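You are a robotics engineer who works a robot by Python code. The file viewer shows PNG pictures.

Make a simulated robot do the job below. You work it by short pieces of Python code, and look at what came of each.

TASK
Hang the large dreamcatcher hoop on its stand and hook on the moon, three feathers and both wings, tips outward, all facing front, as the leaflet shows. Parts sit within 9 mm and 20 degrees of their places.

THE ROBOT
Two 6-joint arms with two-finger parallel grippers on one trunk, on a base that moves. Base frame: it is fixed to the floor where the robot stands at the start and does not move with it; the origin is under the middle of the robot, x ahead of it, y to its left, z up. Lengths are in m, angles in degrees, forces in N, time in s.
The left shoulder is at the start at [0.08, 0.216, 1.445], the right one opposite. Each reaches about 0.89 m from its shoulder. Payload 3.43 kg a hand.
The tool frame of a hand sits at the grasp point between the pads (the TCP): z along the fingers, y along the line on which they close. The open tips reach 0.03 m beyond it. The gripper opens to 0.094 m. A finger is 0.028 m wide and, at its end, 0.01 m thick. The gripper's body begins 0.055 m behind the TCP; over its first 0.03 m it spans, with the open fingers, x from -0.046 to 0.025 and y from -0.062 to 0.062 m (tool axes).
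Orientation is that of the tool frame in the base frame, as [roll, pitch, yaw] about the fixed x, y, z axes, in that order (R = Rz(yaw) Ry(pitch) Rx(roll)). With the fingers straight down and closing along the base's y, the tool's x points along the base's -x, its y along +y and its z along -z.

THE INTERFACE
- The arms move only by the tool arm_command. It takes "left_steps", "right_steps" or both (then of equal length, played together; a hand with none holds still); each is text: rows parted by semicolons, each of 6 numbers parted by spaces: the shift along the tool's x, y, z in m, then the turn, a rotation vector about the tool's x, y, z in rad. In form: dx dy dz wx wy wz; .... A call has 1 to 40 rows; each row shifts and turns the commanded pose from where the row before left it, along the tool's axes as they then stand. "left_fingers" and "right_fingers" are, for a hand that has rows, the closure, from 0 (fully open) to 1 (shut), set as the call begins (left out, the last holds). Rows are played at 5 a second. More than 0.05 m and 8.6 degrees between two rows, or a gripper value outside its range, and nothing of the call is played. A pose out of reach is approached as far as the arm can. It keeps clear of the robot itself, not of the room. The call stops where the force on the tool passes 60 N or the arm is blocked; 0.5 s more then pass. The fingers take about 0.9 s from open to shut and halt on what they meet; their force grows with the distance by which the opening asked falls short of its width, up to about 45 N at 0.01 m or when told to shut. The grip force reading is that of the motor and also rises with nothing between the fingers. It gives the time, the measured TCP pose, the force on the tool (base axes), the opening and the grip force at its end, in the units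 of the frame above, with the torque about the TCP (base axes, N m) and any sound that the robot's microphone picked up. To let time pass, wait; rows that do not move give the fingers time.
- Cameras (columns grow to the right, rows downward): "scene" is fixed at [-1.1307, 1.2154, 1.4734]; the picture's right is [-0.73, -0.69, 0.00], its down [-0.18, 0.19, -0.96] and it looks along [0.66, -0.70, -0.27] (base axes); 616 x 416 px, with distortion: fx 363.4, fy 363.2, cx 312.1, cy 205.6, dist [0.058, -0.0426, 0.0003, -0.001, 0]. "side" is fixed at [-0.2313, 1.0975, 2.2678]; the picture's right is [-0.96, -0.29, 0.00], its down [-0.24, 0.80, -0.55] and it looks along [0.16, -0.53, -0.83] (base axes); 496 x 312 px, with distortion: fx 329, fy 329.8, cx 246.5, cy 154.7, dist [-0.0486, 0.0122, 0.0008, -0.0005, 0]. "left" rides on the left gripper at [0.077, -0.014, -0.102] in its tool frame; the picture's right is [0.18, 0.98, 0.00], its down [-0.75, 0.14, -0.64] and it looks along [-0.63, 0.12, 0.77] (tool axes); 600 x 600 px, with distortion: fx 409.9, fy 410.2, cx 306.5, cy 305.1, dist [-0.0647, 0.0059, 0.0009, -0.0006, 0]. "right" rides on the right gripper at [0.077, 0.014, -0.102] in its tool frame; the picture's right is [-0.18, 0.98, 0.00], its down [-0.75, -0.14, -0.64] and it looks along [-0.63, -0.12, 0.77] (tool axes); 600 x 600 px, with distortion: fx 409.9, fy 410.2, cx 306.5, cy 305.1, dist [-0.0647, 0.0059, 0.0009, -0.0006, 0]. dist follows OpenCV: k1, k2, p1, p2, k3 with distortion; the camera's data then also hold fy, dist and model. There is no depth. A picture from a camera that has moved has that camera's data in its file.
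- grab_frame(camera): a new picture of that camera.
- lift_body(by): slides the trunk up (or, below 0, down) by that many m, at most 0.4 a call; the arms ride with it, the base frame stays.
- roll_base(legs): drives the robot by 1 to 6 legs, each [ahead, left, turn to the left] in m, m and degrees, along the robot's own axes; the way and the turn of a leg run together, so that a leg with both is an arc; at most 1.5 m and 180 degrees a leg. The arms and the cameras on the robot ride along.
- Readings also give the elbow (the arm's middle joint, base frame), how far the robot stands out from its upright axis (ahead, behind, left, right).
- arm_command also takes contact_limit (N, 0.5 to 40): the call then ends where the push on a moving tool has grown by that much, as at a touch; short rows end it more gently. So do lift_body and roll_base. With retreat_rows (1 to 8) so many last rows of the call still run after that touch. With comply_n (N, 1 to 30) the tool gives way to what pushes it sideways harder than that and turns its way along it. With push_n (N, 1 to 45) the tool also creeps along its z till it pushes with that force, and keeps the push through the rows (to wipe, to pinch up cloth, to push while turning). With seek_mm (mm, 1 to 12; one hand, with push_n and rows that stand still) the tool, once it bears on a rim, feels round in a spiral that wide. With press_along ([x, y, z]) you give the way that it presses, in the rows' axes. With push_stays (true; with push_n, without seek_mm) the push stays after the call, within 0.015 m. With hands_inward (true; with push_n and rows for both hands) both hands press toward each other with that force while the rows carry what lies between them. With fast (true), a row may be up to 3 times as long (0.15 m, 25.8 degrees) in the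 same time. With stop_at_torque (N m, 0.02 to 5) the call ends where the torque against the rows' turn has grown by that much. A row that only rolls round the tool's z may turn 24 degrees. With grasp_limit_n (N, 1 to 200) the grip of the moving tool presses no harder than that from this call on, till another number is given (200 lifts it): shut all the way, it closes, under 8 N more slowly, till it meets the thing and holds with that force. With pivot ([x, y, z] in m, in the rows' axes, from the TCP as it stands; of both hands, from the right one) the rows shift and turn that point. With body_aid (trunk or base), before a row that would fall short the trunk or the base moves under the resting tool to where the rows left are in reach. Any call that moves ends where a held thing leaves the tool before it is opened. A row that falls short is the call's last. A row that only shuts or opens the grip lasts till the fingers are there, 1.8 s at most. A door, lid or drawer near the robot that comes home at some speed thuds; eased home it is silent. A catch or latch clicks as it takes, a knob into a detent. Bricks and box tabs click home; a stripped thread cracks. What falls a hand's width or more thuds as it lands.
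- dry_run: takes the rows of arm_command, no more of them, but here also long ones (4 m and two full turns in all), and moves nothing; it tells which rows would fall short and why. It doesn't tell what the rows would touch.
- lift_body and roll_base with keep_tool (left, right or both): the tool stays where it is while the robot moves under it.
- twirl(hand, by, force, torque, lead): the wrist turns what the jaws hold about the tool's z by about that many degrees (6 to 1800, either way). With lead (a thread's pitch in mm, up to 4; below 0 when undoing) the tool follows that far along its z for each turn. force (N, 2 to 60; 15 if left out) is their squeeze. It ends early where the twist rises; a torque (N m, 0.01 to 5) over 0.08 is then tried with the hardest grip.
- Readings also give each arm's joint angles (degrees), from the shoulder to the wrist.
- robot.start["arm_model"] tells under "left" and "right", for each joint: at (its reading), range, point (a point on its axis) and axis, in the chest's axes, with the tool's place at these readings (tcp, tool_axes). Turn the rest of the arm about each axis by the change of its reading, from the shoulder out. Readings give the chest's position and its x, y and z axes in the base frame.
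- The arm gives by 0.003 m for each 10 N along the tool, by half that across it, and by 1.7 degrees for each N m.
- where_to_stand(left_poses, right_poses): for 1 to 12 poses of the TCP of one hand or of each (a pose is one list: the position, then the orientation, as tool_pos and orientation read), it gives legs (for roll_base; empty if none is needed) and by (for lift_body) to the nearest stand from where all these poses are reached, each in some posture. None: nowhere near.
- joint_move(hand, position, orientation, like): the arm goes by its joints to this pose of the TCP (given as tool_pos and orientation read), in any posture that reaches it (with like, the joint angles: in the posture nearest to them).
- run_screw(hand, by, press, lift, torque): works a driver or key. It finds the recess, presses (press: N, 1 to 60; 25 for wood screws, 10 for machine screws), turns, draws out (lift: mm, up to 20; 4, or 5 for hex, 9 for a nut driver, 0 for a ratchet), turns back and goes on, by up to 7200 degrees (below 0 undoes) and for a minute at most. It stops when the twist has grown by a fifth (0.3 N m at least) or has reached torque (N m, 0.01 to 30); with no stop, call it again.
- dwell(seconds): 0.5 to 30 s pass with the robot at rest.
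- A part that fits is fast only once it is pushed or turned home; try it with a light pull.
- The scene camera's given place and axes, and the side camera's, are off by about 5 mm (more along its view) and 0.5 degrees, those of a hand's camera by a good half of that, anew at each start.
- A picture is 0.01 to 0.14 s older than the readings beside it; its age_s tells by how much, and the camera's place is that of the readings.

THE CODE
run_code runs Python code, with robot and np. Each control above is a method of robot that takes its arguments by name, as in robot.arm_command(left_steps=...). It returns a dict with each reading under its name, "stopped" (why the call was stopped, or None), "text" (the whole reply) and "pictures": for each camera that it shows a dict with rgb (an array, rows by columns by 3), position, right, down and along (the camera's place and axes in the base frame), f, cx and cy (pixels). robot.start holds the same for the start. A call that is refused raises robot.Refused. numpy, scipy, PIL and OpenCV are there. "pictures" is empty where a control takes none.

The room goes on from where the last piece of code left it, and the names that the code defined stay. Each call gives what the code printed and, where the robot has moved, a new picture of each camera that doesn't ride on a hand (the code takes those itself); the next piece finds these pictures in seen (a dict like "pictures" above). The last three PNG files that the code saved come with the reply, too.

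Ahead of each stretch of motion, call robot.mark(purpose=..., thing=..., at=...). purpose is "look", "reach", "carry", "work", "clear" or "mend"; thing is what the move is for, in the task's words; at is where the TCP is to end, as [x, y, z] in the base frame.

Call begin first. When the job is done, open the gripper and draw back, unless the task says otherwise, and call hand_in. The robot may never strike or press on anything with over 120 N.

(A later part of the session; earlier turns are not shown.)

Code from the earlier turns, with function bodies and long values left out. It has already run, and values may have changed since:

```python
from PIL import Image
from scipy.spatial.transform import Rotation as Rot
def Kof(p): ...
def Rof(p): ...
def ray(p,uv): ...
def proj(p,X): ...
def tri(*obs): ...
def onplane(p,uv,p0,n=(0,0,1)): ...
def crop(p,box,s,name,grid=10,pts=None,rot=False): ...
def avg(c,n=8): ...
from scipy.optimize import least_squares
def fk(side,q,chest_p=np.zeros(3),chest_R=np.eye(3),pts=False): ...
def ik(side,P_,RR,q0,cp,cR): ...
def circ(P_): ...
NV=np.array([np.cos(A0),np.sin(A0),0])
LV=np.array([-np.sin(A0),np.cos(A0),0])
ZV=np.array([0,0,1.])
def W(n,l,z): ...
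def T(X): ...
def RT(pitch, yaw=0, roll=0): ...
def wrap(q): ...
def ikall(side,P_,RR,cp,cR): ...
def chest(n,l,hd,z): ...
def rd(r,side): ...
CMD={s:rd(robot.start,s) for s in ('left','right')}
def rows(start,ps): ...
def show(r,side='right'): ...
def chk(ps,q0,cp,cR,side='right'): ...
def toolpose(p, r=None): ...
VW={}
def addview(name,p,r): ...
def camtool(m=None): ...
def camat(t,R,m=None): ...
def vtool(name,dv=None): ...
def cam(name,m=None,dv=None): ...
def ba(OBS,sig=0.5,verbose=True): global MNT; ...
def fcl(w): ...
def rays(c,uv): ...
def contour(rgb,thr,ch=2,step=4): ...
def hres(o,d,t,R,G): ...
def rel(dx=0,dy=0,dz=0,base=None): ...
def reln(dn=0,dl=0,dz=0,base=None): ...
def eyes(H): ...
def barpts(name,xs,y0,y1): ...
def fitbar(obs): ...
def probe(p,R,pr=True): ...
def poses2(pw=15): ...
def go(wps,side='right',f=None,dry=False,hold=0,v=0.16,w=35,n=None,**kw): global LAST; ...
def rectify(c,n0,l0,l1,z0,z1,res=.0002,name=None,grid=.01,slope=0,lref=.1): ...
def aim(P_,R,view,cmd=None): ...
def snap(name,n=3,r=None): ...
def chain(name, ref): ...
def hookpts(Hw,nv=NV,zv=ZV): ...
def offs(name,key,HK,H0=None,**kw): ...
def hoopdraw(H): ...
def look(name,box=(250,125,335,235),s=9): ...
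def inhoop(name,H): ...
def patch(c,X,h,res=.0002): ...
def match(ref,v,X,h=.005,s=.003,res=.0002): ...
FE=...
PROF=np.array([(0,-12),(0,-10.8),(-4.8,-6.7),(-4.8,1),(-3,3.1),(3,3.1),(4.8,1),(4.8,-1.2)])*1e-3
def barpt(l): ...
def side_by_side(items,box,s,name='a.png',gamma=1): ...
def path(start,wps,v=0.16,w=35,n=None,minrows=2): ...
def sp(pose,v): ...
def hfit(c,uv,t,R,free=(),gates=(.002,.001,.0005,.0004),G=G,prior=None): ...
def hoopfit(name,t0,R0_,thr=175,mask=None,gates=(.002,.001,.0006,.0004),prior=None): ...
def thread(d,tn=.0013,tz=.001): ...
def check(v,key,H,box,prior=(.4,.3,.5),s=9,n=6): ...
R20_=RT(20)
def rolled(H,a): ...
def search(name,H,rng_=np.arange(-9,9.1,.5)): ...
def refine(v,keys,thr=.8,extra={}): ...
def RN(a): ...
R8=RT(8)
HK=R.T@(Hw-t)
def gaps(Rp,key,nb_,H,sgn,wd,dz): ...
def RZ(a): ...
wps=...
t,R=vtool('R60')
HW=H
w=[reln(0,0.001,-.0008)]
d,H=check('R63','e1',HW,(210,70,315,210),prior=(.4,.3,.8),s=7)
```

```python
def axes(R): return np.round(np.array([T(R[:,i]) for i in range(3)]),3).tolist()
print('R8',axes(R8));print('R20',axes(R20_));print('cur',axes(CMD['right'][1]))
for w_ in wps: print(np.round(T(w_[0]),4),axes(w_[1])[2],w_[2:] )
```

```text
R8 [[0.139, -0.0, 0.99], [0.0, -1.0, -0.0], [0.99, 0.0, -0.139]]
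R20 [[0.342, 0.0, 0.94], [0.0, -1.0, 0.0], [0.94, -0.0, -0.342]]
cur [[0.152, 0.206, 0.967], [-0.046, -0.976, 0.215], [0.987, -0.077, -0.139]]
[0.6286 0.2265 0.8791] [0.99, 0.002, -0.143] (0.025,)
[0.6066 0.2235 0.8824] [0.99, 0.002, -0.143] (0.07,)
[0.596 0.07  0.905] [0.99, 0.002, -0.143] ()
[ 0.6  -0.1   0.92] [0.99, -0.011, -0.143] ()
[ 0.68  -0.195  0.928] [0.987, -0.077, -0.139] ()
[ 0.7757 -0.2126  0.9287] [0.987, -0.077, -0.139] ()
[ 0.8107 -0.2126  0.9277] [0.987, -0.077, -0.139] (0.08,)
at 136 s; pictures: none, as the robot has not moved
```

```python
Rc=CMD['right'][1]
GP=W(.6605,.027,.871)
g0=(GP-R20_@[0,0,.022]+W(-.032,0,0),R20_)
wa=[sp(reln(-.004,.002,-.001),.025),sp(reln(-.013,.004,-.001),.03),sp(reln(-.05,.008,.002),.08)]
wb=[(W(.68,-.188,.928),RN(-7)@RT(10)),(W(.598,-.105,.922),RT(15)),(W(.592,-.02,.897),RT(19.5)),(g0[0],g0[1],.1)]
ps=go(wa+wb,v=.16,dry=True)
for p_,R_ in ps: print(np.round(T(p_),3),end=' ')
robot.mark(purpose='clear',thing='right wing',at=[float(x) for x in wa[-1][0]])
r=go(wa,f=fcl(.046),v=.08)
snap('R64',6)
H=hoopfit('R64',*search('R64',HW),prior=(.4,.3,.8))
crop(cam('R64'),(60,0,460,400),3,'b.png')
```

```text
20 rows every row is in reach
[ 0.834 -0.21   0.921] [ 0.831 -0.209  0.921] [ 0.826 -0.207  0.921] [ 0.818 -0.206  0.921] [ 0.804 -0.205  0.922] [ 0.786 -0.203  0.924] [ 0.76  -0.2    0.925] [ 0.727 -0.196  0.927] [ 0.694 -0.191  0.928] [ 0.667 -0.183  0.928] [ 0.639 -0.165  0.927] [ 0.615 -0.14   0.925] [ 0.6   -0.113  0.923] [ 0.596 -0.086  0.918] [ 0.593 -0.054  0.909] [ 0.592 -0.025  0.899] [ 0.594 -0.004  0.891] [0.599 0.014 0.885] [0.605 0.024 0.88 ] [0.608 0.027 0.879] t 138.3 stopped None right nlz [ 0.7856 -0.203   0.9247] cmd [ 0.7854 -0.2026  0.9236] dR [0.04 0.35 0.05] F [0.2, -0.6, 0.2] w 0.0455 gf 0.1 q [19.1,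 -7.2, 0.0, 106.5, -49.4, -25.8, -143.4] chest [0.1238, -0.1063, 1.3005]
roll search 4.0
R64 hoop [ 0.8582 -0.1316  1.0043] rot [-0.34  0.34  4.47] sd 0.145 [  0   0   0   0  64  94  29  51  47  61  47  44   0   0 131 114 102]
at 138 s; pictures: scene, side, b.png
```

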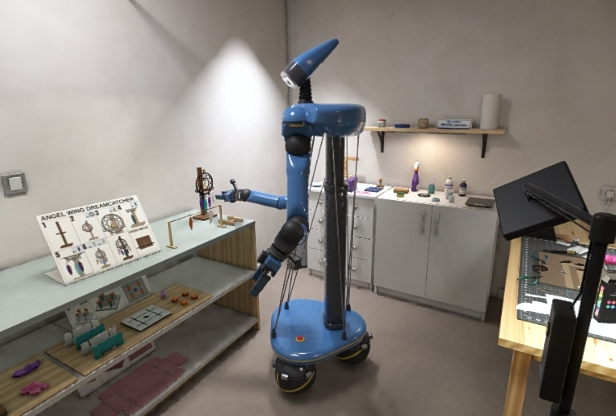

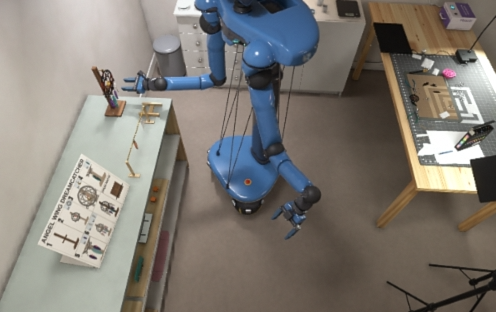

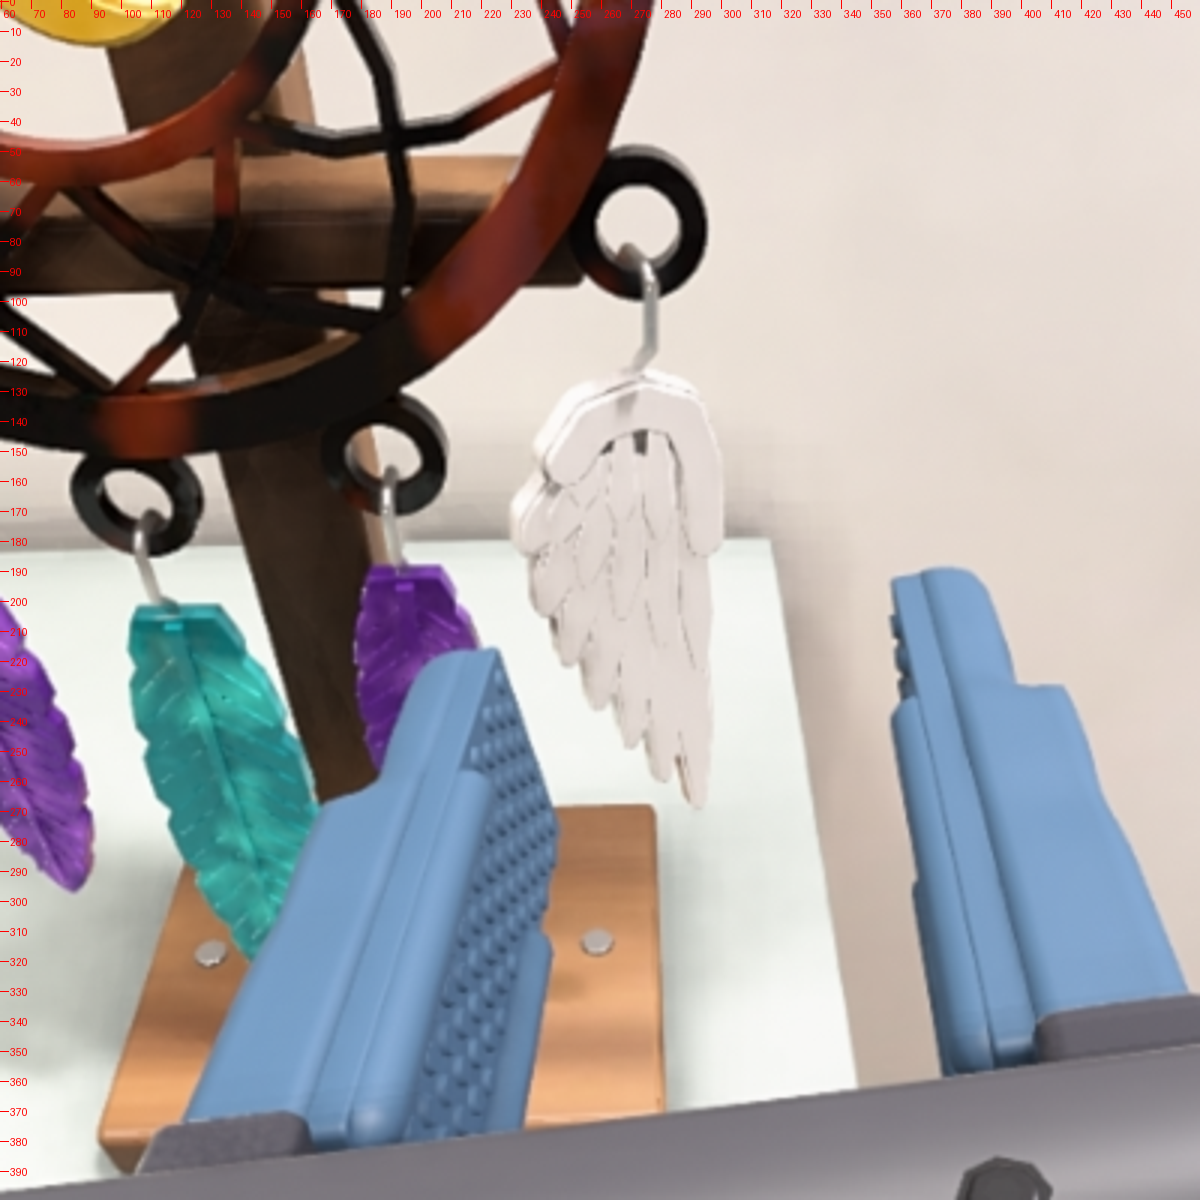

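```python
snap('R65',8)
H=hoopfit('R65',*search('R65',HW),prior=(.4,.3,.8));HW=H[:2]
c=cam('R65')
side_by_side([('R64',None),('R65',None)],(215,40,315,280),5,gamma=1.6)
print(PROF)
```

```text
roll search 4.0
R65 hoop [ 0.8582 -0.1315  1.0043] rot [-0.3   0.33  4.46] sd 0.146 [  0   0   0   0  65  95  30  53  46  64  48  45   0   0 140 117 102]
[[ 0.     -0.012 ]
 [ 0.     -0.0108]
 [-0.0048 -0.0067]
 [-0.0048  0.001 ]
 [-0.003   0.0031]
 [ 0.003   0.0031]
 [ 0.0048  0.001 ]
 [ 0.0048 -0.0012]]
at 138 s; pictures: a.png
```

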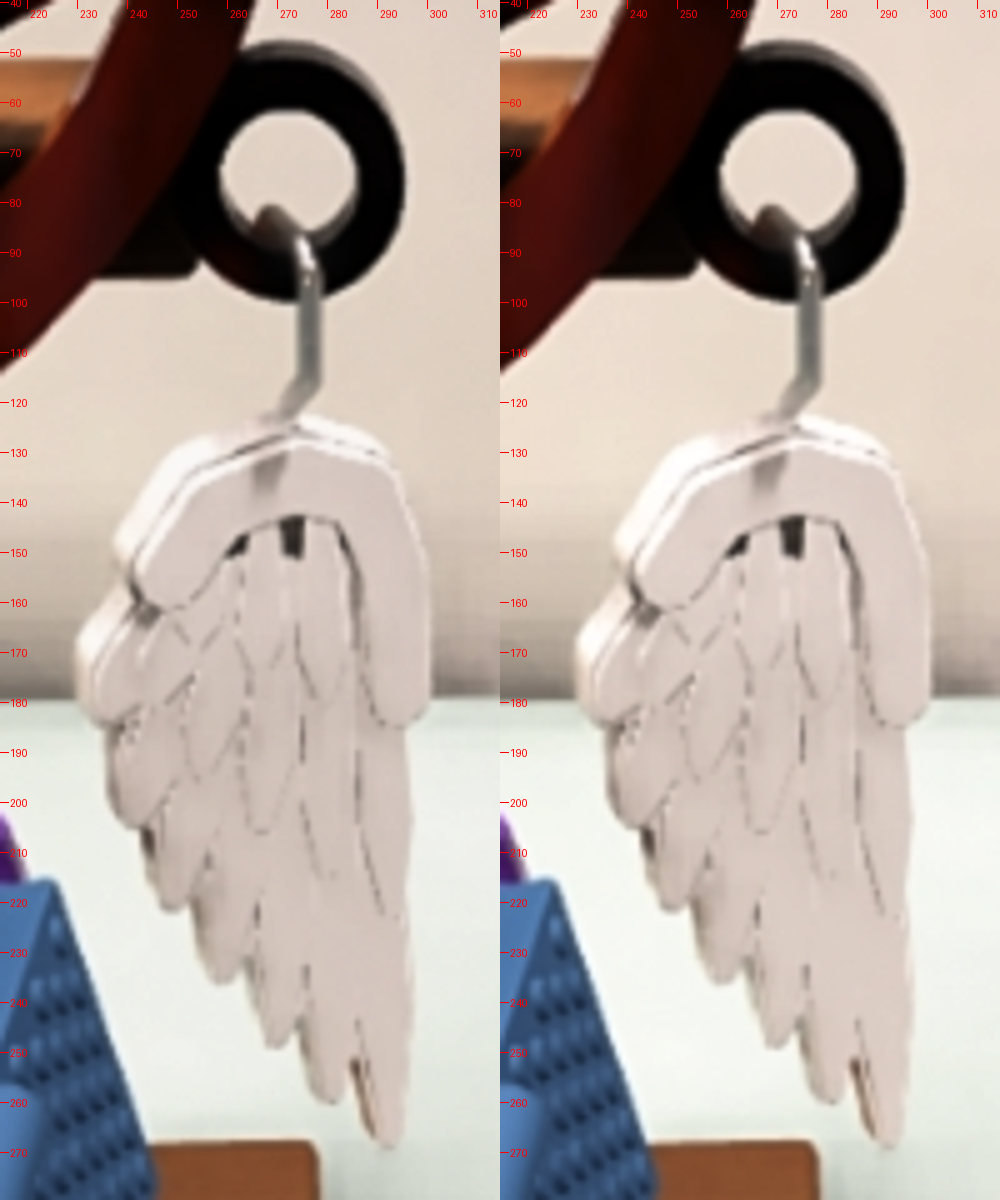

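```python
c=cam('R65');E=eyes(HW)['e1'];print('E',T(E),'cam',T(c['position']))
# hook points measured in R65: front top bend, front lower bend, base, back top, back tip
obs={3:(276.2,92.5),2:(276.5,115),1:(272.5,122),5:(268.5,82.5),6:(266.3,85.5)}
def hk(x):
    R=RZ(x[3])@RN(x[4])
    return hookpts(E+W(*x[:3]),R@NV,R@ZV)
def f(x):
    uv=proj(c,hk(x));return np.r_[np.concatenate([uv[k]-np.array(u) for k,u in obs.items()]),x[0]/.0005]
s=least_squares(f,[0,0,-.006,20,0],x_scale=[1e-3,1e-3,1e-3,1,1]);print(s.x,s.fun.round(1))
# outline
t,R=vtool('R62');c0=cam('R62');Hw=t+R@HK
Rw=R@R8.T
ref=[(332.7,324),(315.7,312.7),(297.7,298.7),(280.3,283),(267.7,265.3),(331.7,245),(258.3,218.3),(291,201.7),(286,174)]
cur=[(292.6,269.4),(280.6,260.6),(270.4,249.4),(259.6,236.6),(249.6,222.2),(294.5,185),(248.5,161.3),(273,147),(272.5,123.5)]
P=[]
for i,u in enumerate(ref):
    off=-.002 if i<8 else 0
    X=onplane(c0,u,Hw+Rw@NV*off,Rw@NV);P.append(Rw.T@(X-Hw))
P=np.array(P);print(np.round(T(P)*1e3,1))
def f2(x):
    R=RZ(x[3])@RN(x[4])@Rot.from_rotvec(LV*np.radians(x[5])).as_matrix()
    uv=proj(c,E+W(*x[:3])+P@R.T);return np.r_[(uv-np.array(cur)).ravel(),x[0]/.0005,x[5]/5]
s2=least_squares(f2,[0,0,-.006,20,0,0],x_scale=[1e-3,1e-3,1e-3,1,1,1]);print(s2.x,s2.fun.round(1))
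side_by_side([('R65',None),('R65',proj(c,hk(s.x)))],(245,50,305,135),10,gamma=.8)
```

```text
E [ 0.8581 -0.1972  0.9625] cam [ 0.6949 -0.196   1.0158]
[-0.      0.0006 -0.0065 22.0949  0.2097] [ 0.2  2.   0.2 -0.1 -0.4 -1.5 -0.3 -0.8  0.3  0.3 -0.1]
[[ -2.   -4.2 -83.4]
 [ -2.    1.6 -74.7]
 [ -2.    7.2 -64.8]
 [ -2.   11.9 -54.9]
 [ -2.   14.3 -45.2]
 [ -2.   -9.7 -40.5]
 [ -2.   12.1 -24.6]
 [ -2.    0.4 -20.5]
 [  0.    0.1 -11.9]]
[-0.0008  0.0027 -0.0061 37.5091  2.8678  9.561 ] [-1.1  2.4  0.5  1.1 -0.3 -1.  -0.1 -3.7  2.8 -7.6  0.3  2.2  2.1  4.  -0.1  0.7 -4.1  1.1 -1.5  1.9]
at 138 s; pictures: a.png
```

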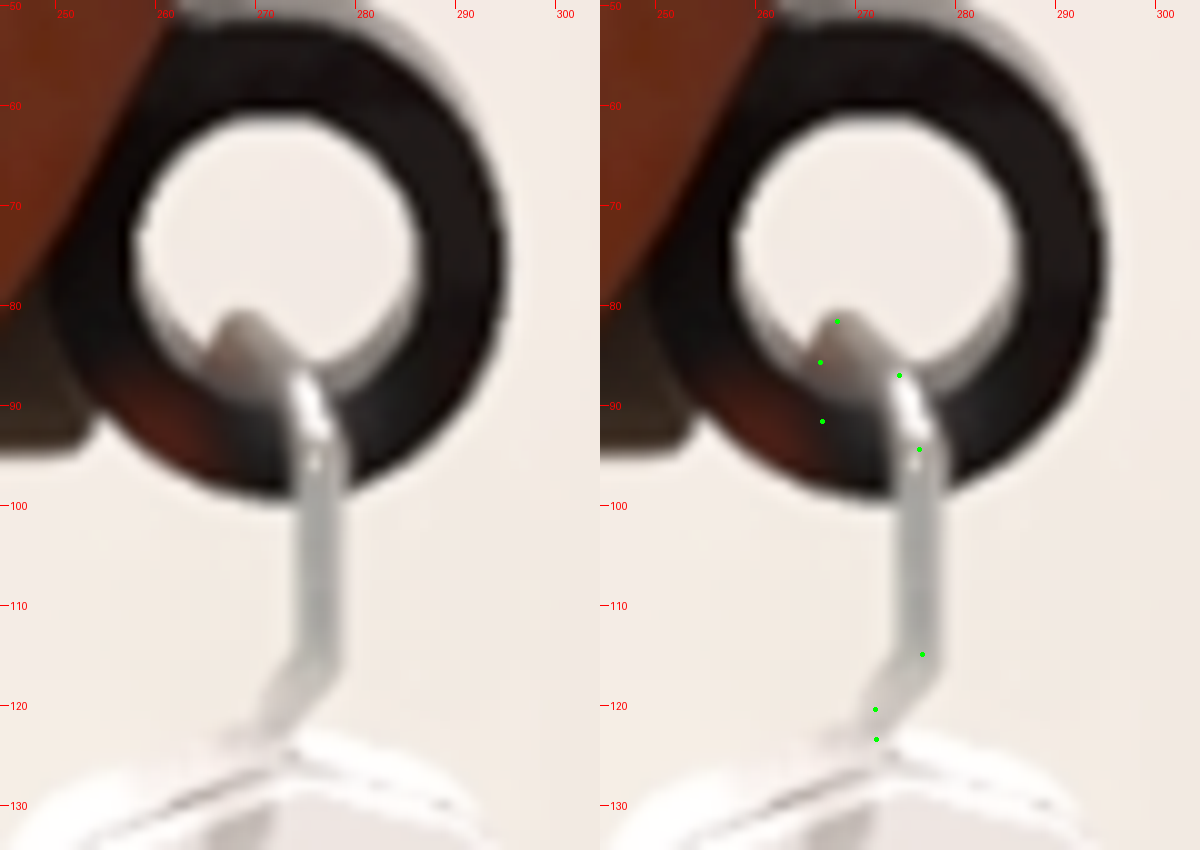

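```python
c=cam('R65');E=eyes(HW);print({k:np.round(T(v),4).tolist() for k,v in E.items()})
pts=np.vstack([proj(c,hookpts(E[k]+W(0,0,-.0065))) for k in ('e2','e3','e4')])
im1=crop(np.clip(255*(VW['R65']['rgb']/255.)**.8,0,255).astype(np.uint8),(0,115,230,225),6,None,pts=None)
im2=crop(np.clip(255*(VW['R65']['rgb']/255.)**.8,0,255).astype(np.uint8),(0,115,230,225),6,None,pts=pts)
o=Image.new('RGB',(im1.size[0],2*im1.size[1]));o.paste(im1,(0,0));o.paste(im2,(0,im1.size[1]));o.save('a.png')
rectify(c,.856,-.08,-.23,.84,.99,res=.00015,name='b.png')
```

```text
{'top': [0.8578, -0.1376, 1.0818], 'moon': [0.8581, -0.1334, 1.0285], 'e1': [0.8581, -0.1972, 0.9625], 'e2': [0.8585, -0.1614, 0.9324], 'e3': [0.8587, -0.1255, 0.9267], 'e4': [0.8588, -0.0909, 0.9379], 'e5': [0.8588, -0.0602, 0.9732]}
at 138 s; pictures: a.png, b.png
```

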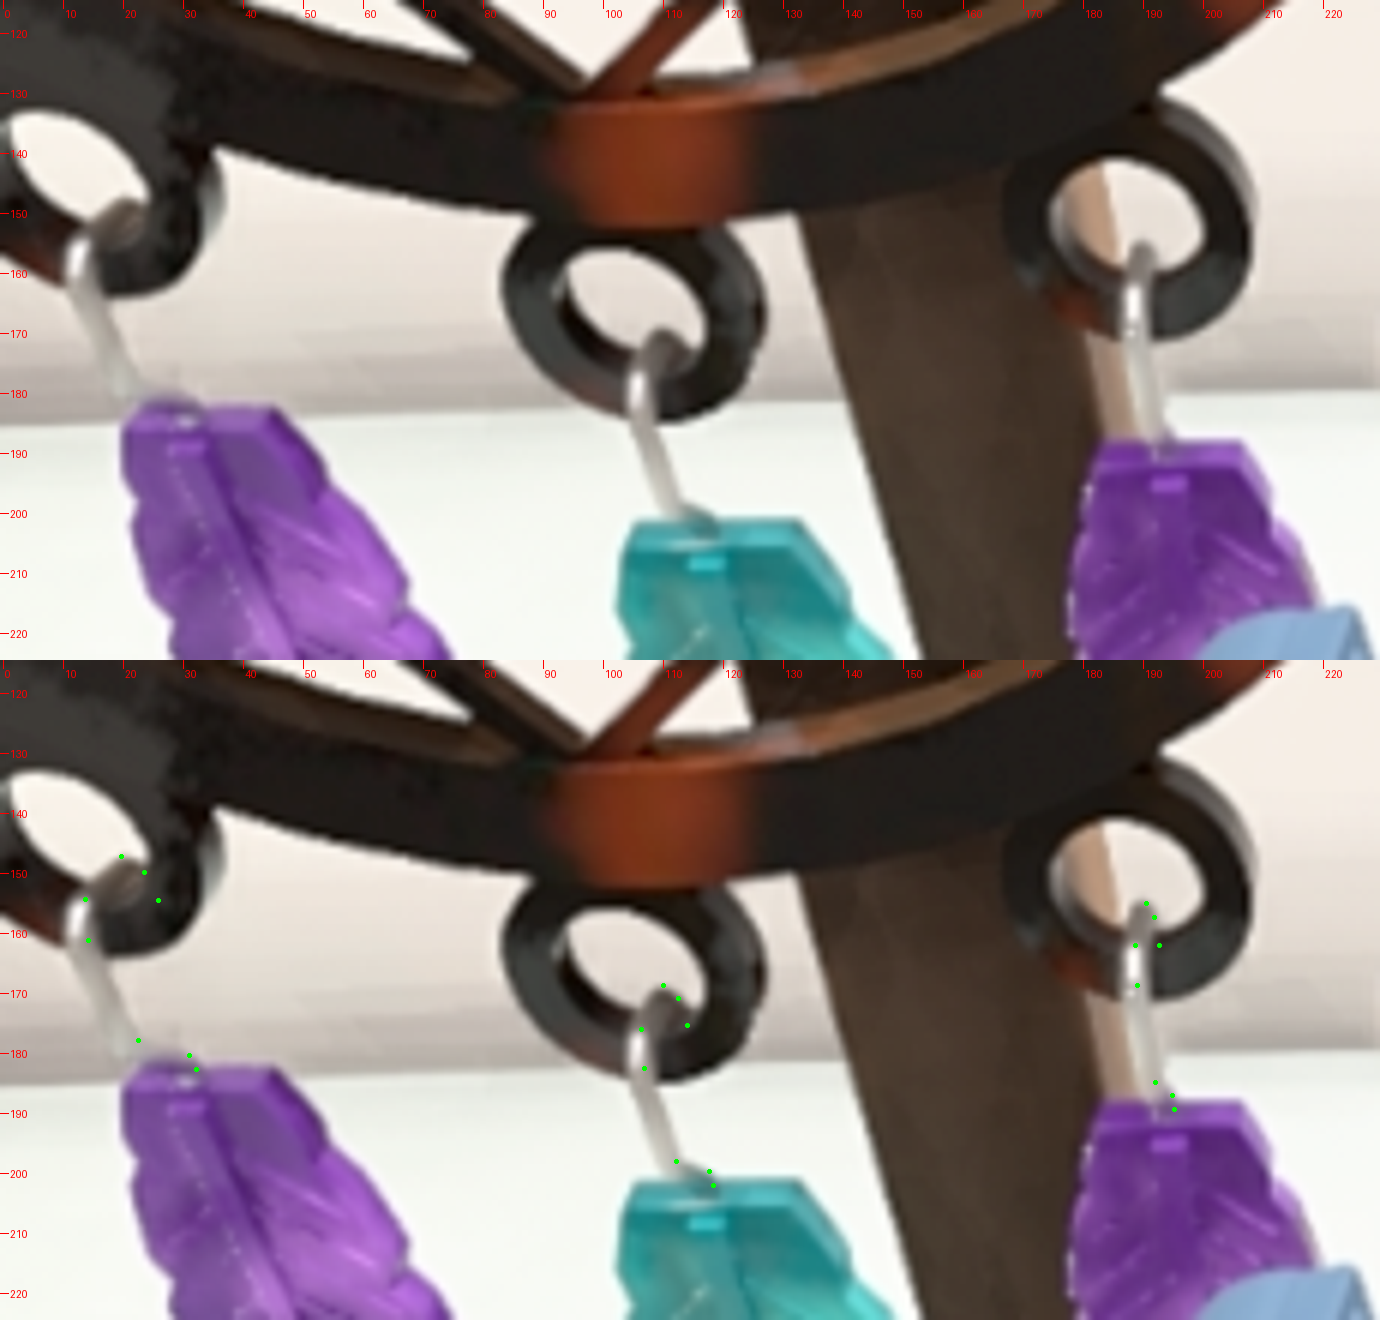

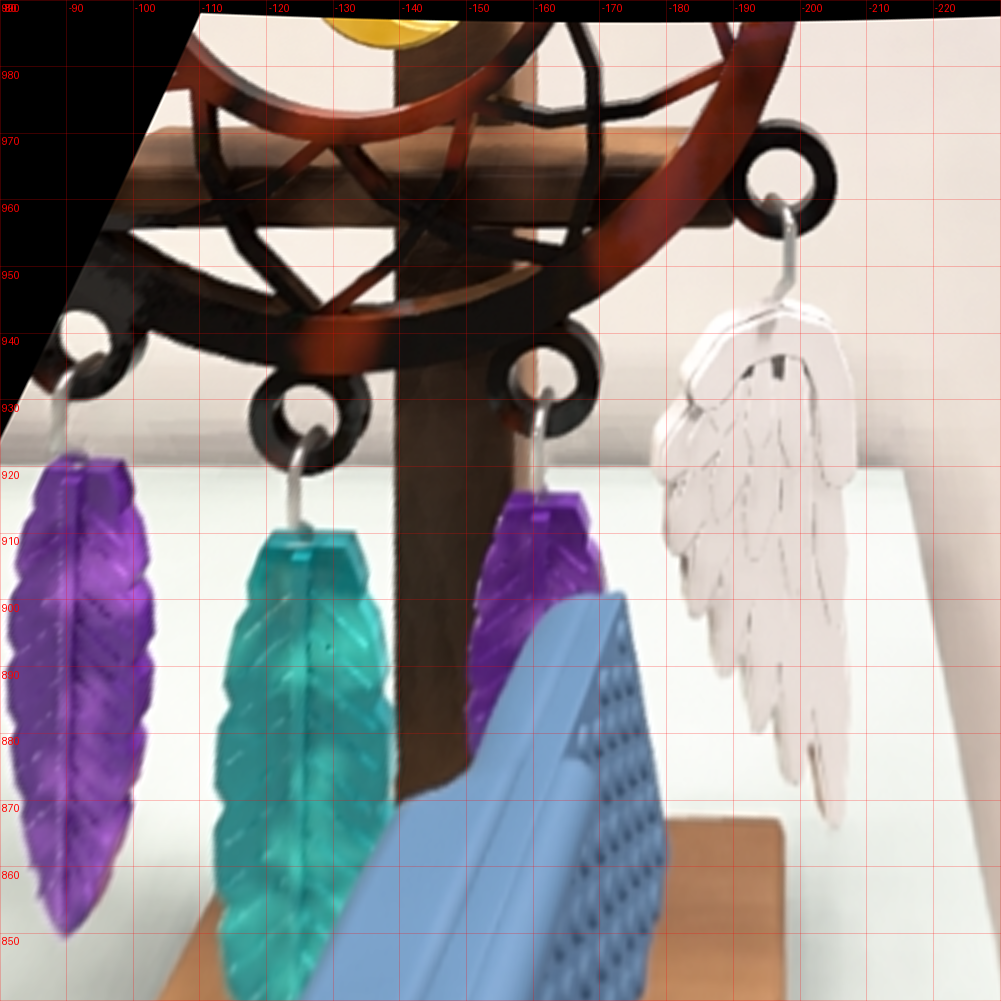

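```python
Rm=RT(6,-3)
tip=lambda n: aim(W(n,-.1938,.922)-Rm@[0,0,.03],Rm,'R65')
a,b=tip(.844),tip(.8595)
print(T(a[0]),T(b[0]),T(CMD['right'][0]))
robot.mark(purpose='mend',thing='right wing',at=[float(x) for x in b[0]])
r=go([sp(a,.035),sp(b,.015)],f=fcl(.012),v=.035,contact_limit=2.5)
snap('R66',6)
H=hoopfit('R66',*HW,prior=(.4,.3,.8))
c=cam('R66');E=eyes(H[:2])['e1']
side_by_side([('R66',None),('R66',proj(c,hookpts(E+W(0,0,-.0065))))],(215,70,375,300),4.5,gamma=.8)
```

```text
[ 0.8142 -0.1925  0.9244] [ 0.8297 -0.1925  0.9244] [ 0.7854 -0.2026  0.9236]
t 141.3 stopped None right nlz [ 0.8294 -0.1917  0.9256] cmd [ 0.8297 -0.1925  0.9244] dR [ 0.15 -0.03  0.21] F [0.3, -0.3, -0.2] w 0.0121 gf 0.0 q [20.2, -0.4, 0.0, 98.8, -49.2, -22.4, -131.0] chest [0.1237, -0.1063, 1.3005]
R66 hoop [ 0.8584 -0.1314  1.0044] rot [-0.1   0.41  4.17] sd 0.133 [  0   0   0   0  80 118   9  48  30  84  39  40   0   0 157 169 104]
at 141 s; pictures: scene, side, a.png
```

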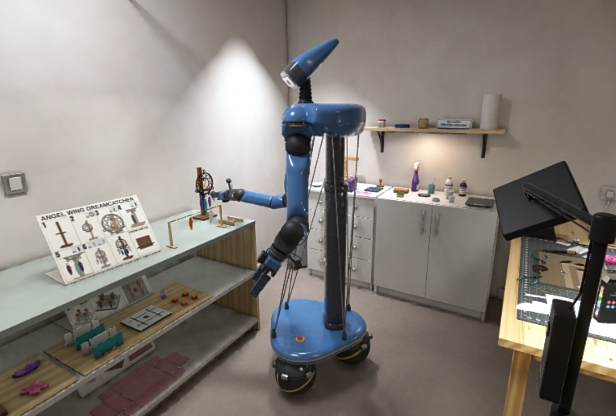

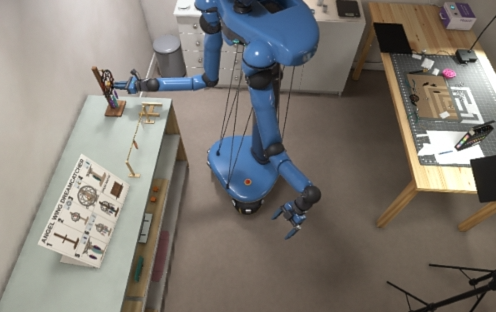

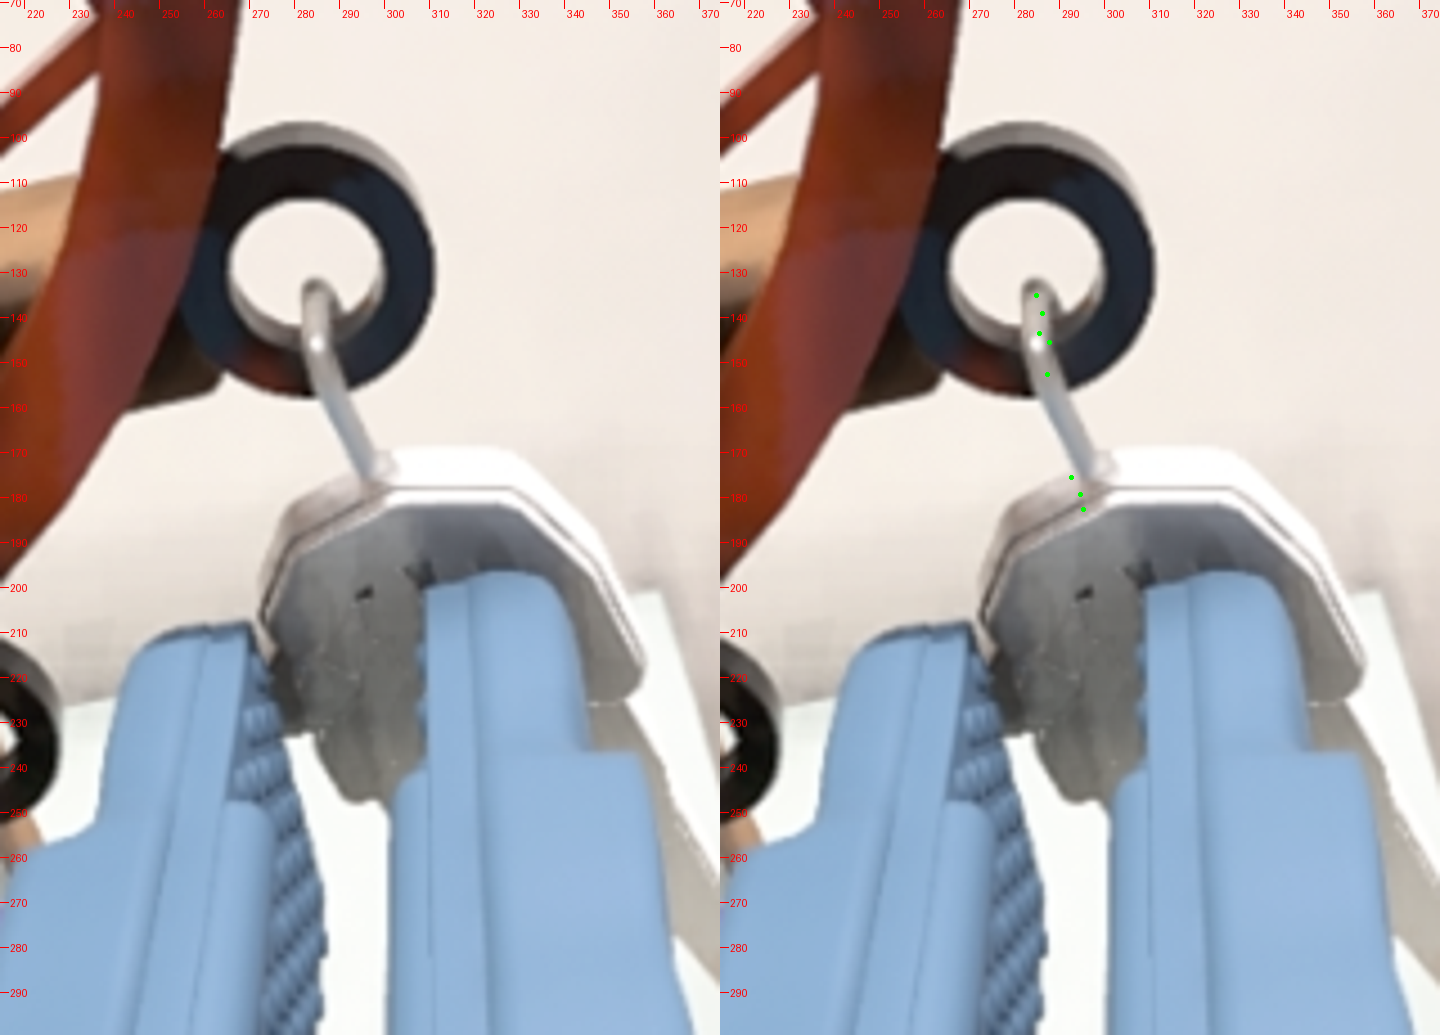

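```python
w=[sp(reln(-.011,0,0),.015),sp(reln(-.04,0,.001),.06)]
robot.mark(purpose='clear',thing='right wing',at=[float(x) for x in w[-1][0]])
r=go(w,v=.06)
snap('R67',8)
H=hoopfit('R67',*HW,prior=(.4,.3,.8));HW=H[:2]
c=cam('R67');E=eyes(HW)['e1'];print(T(E),T(c['position']))
side_by_side([('R67',None),('R67',proj(c,hookpts(E+W(0,0,-.0065))))],(245,60,320,165),10,gamma=.8)
rectify(c,.856,-.08,-.23,.84,.99,res=.00015,name='b.png')
```

```text
t 143.4 stopped None right nlz [ 0.7898 -0.1906  0.9272] cmd [ 0.7897 -0.1925  0.9254] dR [0.15 0.07 0.23] F [0.3, -0.7, -0.6] w 0.0121 gf 0.0 q [18.3, -6.4, 0.0, 105.3, -51.2, -24.2, -129.0] chest [0.1236, -0.1064, 1.3005]
R67 hoop [ 0.8583 -0.1309  1.0052] rot [-0.1   0.36  4.53] sd 0.157 [  0   0   0   0  68  95  21  49  43  58  38  73   0   0 202 138 125]
[ 0.8584 -0.1965  0.9634] [ 0.6963 -0.204   1.0144]
at 143 s; pictures: scene, side, a.png, b.png
```

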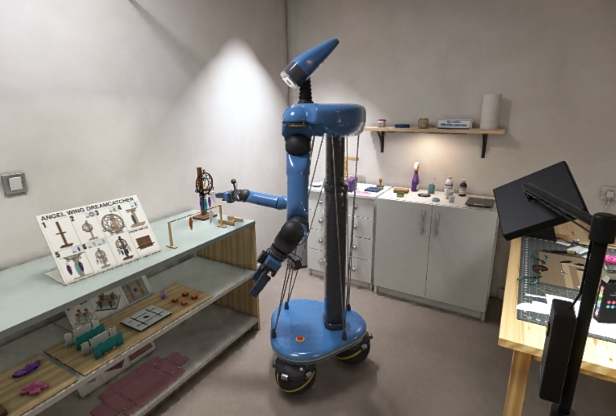

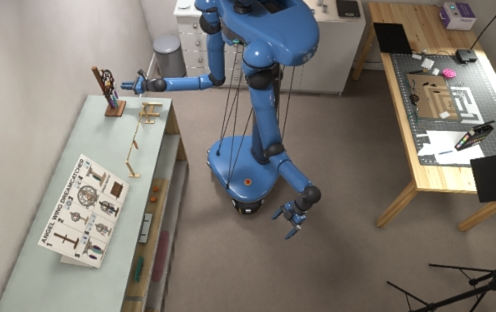

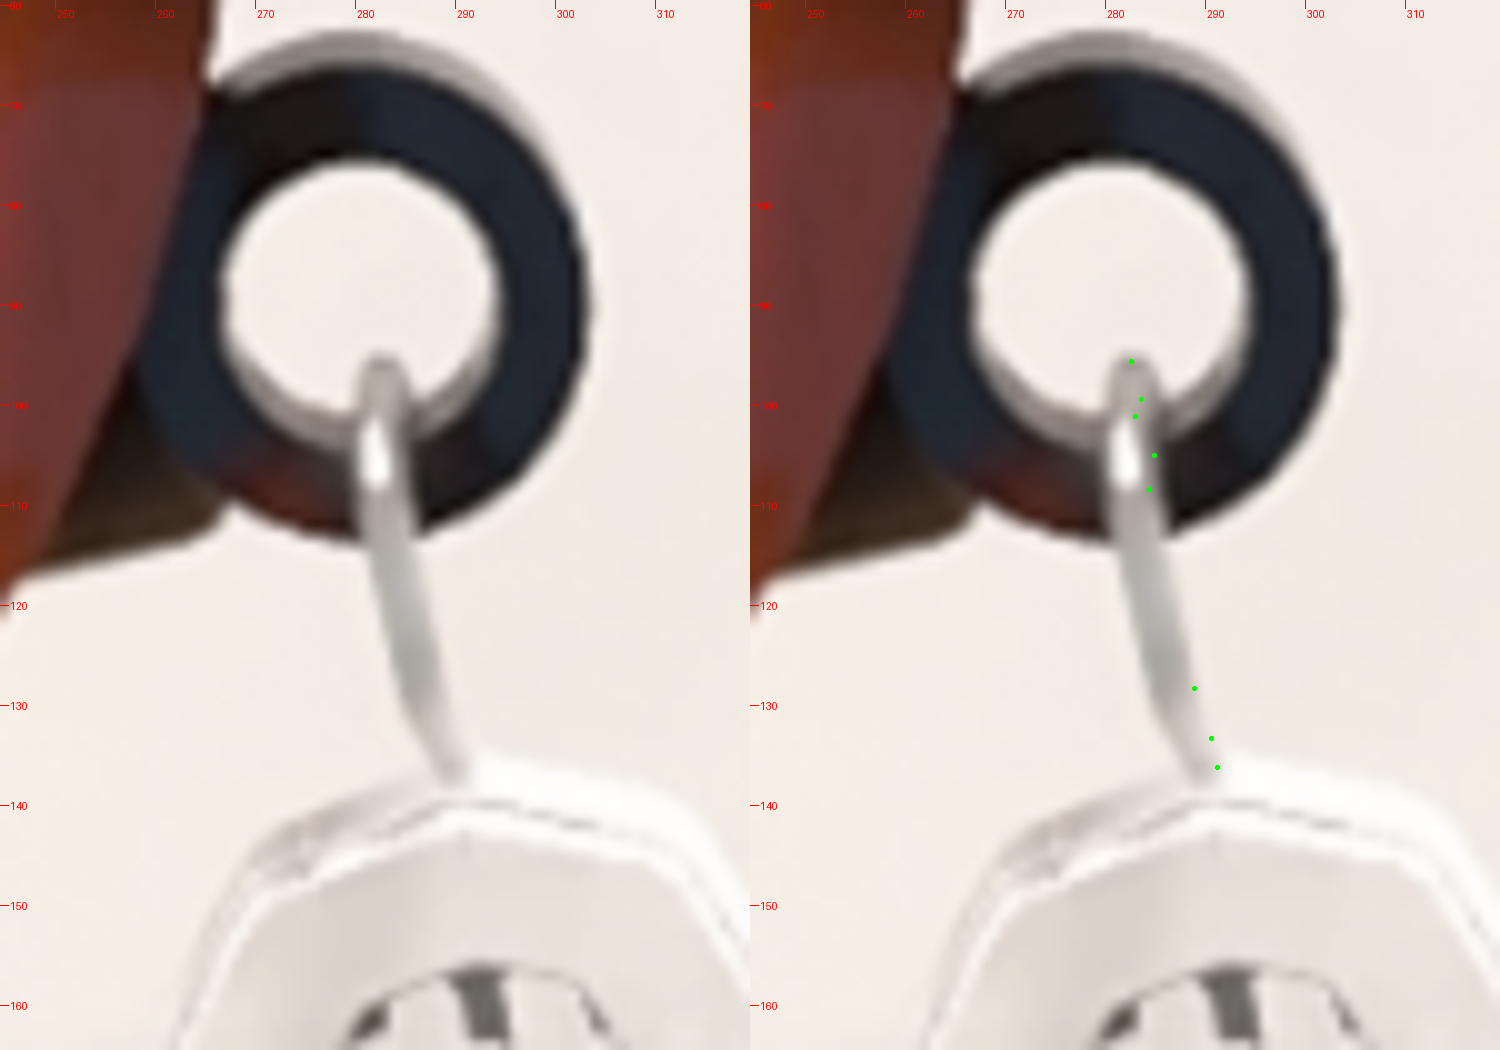

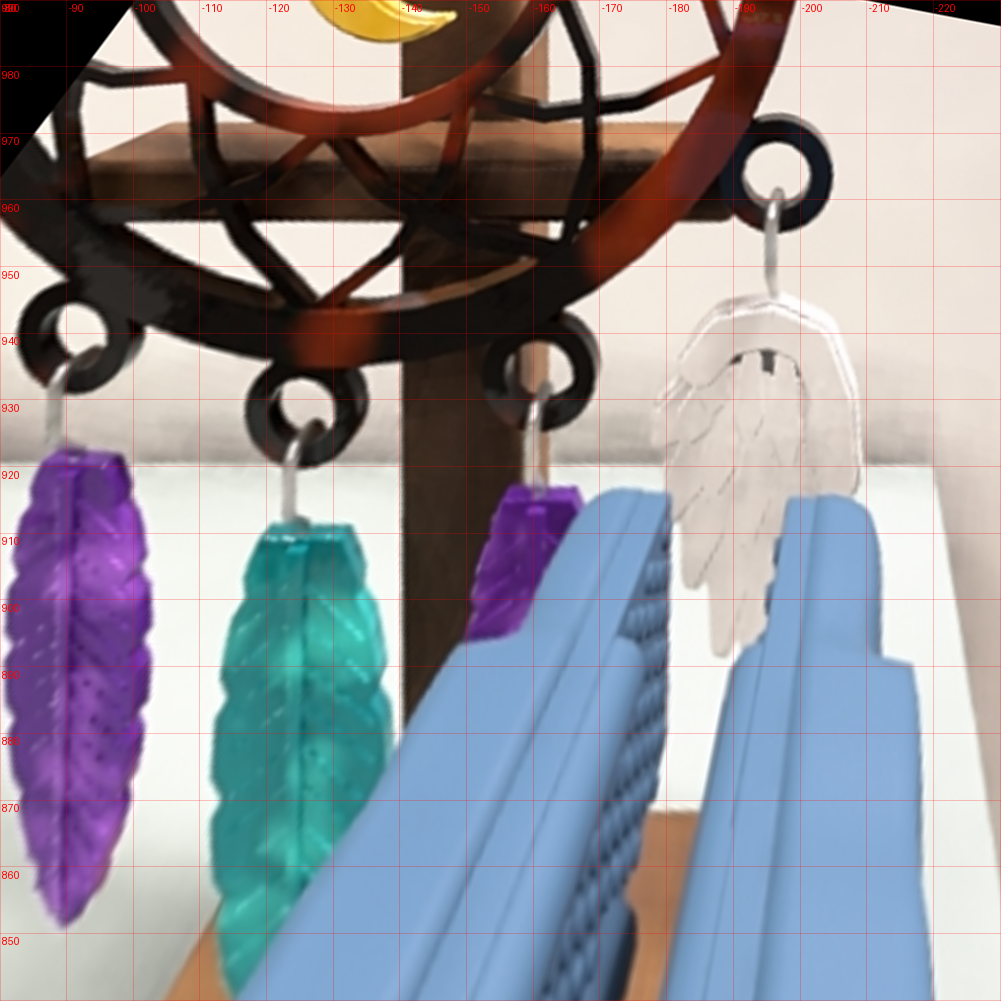

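```python
wb=[(W(.68,-.18,.928),RT(10,-1)),(W(.598,-.105,.922),RT(15)),(W(.592,-.02,.897),RT(19.5)),(g0[0],g0[1],.1)]
robot.mark(purpose='reach',thing='left wing',at=[float(x) for x in g0[0]])
r=go(wb,f=fcl(.044),v=.16)
snap('R68',6)
print(list(FE.keys()))
refine('R68',['wR notch','wR t2'])
c=cam('R68')
rectify(c,.6595,.07,-.02,.815,.93,res=.00012,name='b.png')
crop(c,(130,0,470,380),3,'a.png')
```

```text
t 146.7 stopped None right nlz [0.607  0.0278 0.8792] cmd [0.6078 0.027  0.8785] dR [-0.08  0.    0.14] F [-0.7, -0.5, 0.0] w 0.0443 gf 0.1 q [-31.6, -5.1, 0.0, 104.0, -65.2, -70.9, -107.3] chest [0.1237, -0.1061, 1.3005]
['wR notch', 'teal vein', 'pR vein', 'or vein', 'teal tip', 'pR tip', 'or tip', 'wL notch', 'wR t2']
R68 refined [0.6078 0.0285 0.8791] dv [ 0.    0.68 -0.66] {'wR notch': [-0.5, -0.1], 'wR t2': [0.2, -0.5]} 27 bar pts
at 147 s; pictures: scene, side, b.png, a.png
```

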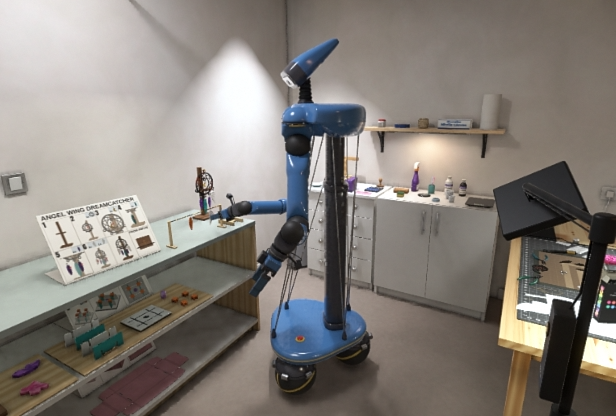

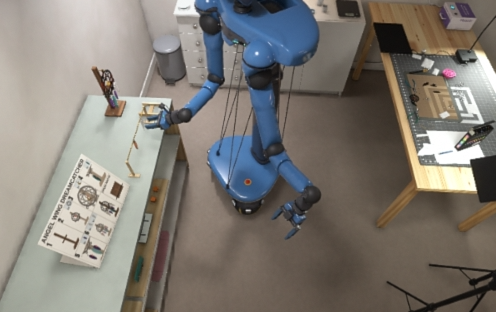

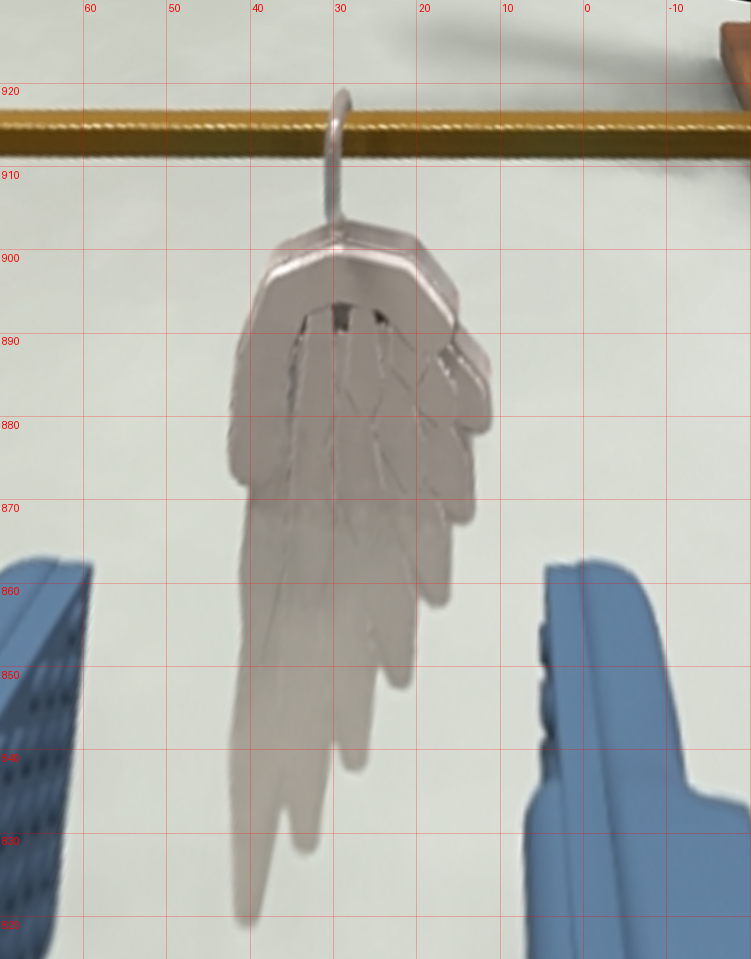

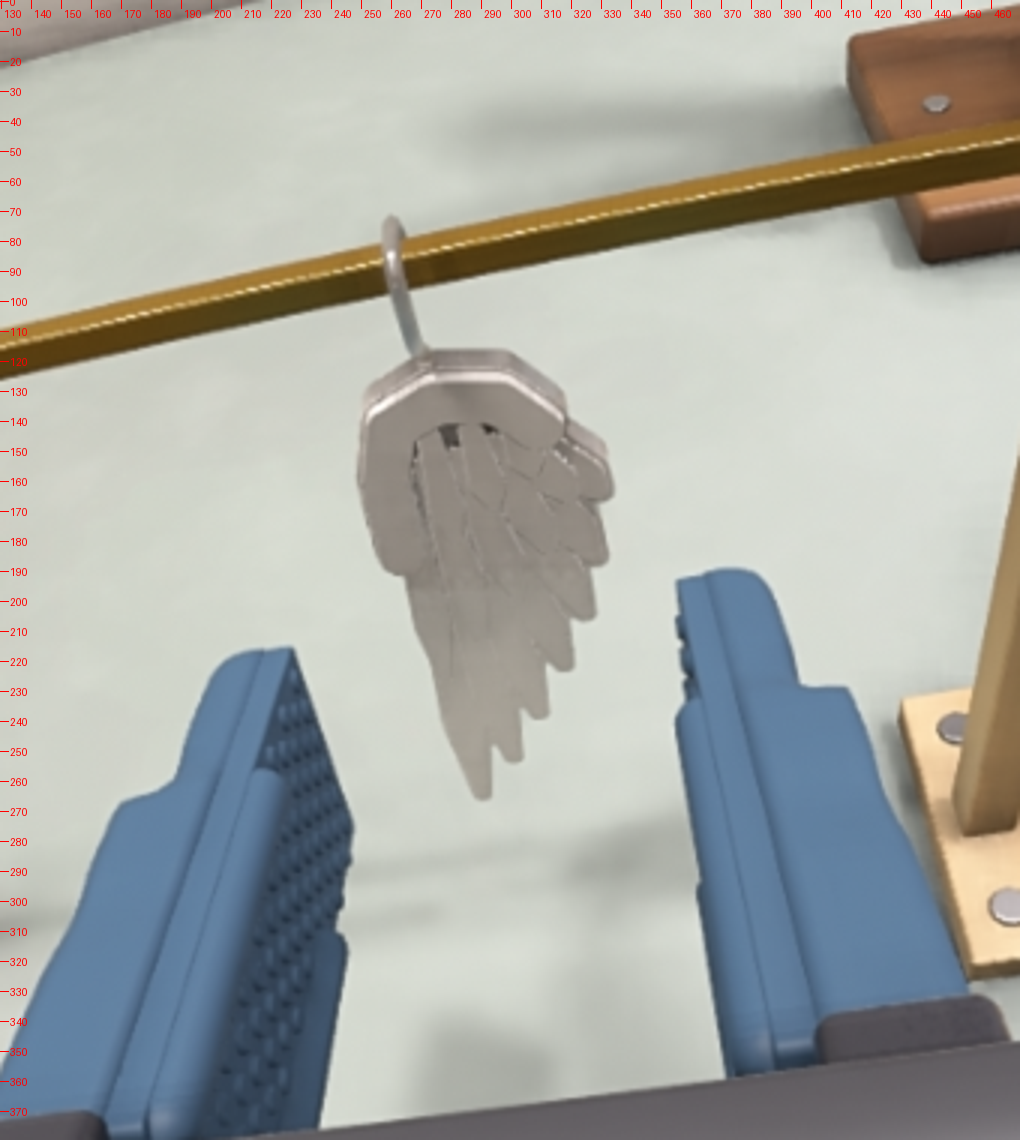

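```python
GP=W(.6605,.027,.8725)
g=aim(GP-R20_@[0,0,.0255],R20_,'R68')
print(T(g[0]))
robot.mark(purpose='reach',thing='left wing',at=[float(x) for x in g[0]])
r=go([reln(-.018,base=g),g],v=.035,contact_limit=3)
snap('R69',6);refine('R69',['wR notch','wR t2'])
t,R=vtool('R69');print('grip pt',T(t+R@[0,0,.0255]))
crop(cam('R69'),(170,60,430,360),4,'a.png')
```

```text
[0.6366 0.0255 0.8806]
t 148.5 stopped None right nlz [0.6365 0.0271 0.8818] cmd [0.6366 0.0255 0.8806] dR [-0.13  0.05  0.38] F [0.0, 0.0, 0.0] w 0.0443 gf 0.0 q [-27.0, -3.3, 0.0, 102.5, -63.5, -66.9, -109.7] chest [0.1237, -0.1063, 1.3005]
R69 refined [0.6365 0.0269 0.8808] dv [ 0.39 -0.26 -0.07] {'wR notch': [-0.3, -0.2], 'wR t2': [0.4, -0.6]} 25 bar pts
grip pt [0.6604 0.0269 0.8721]
at 148 s; pictures: scene, side, a.png
```

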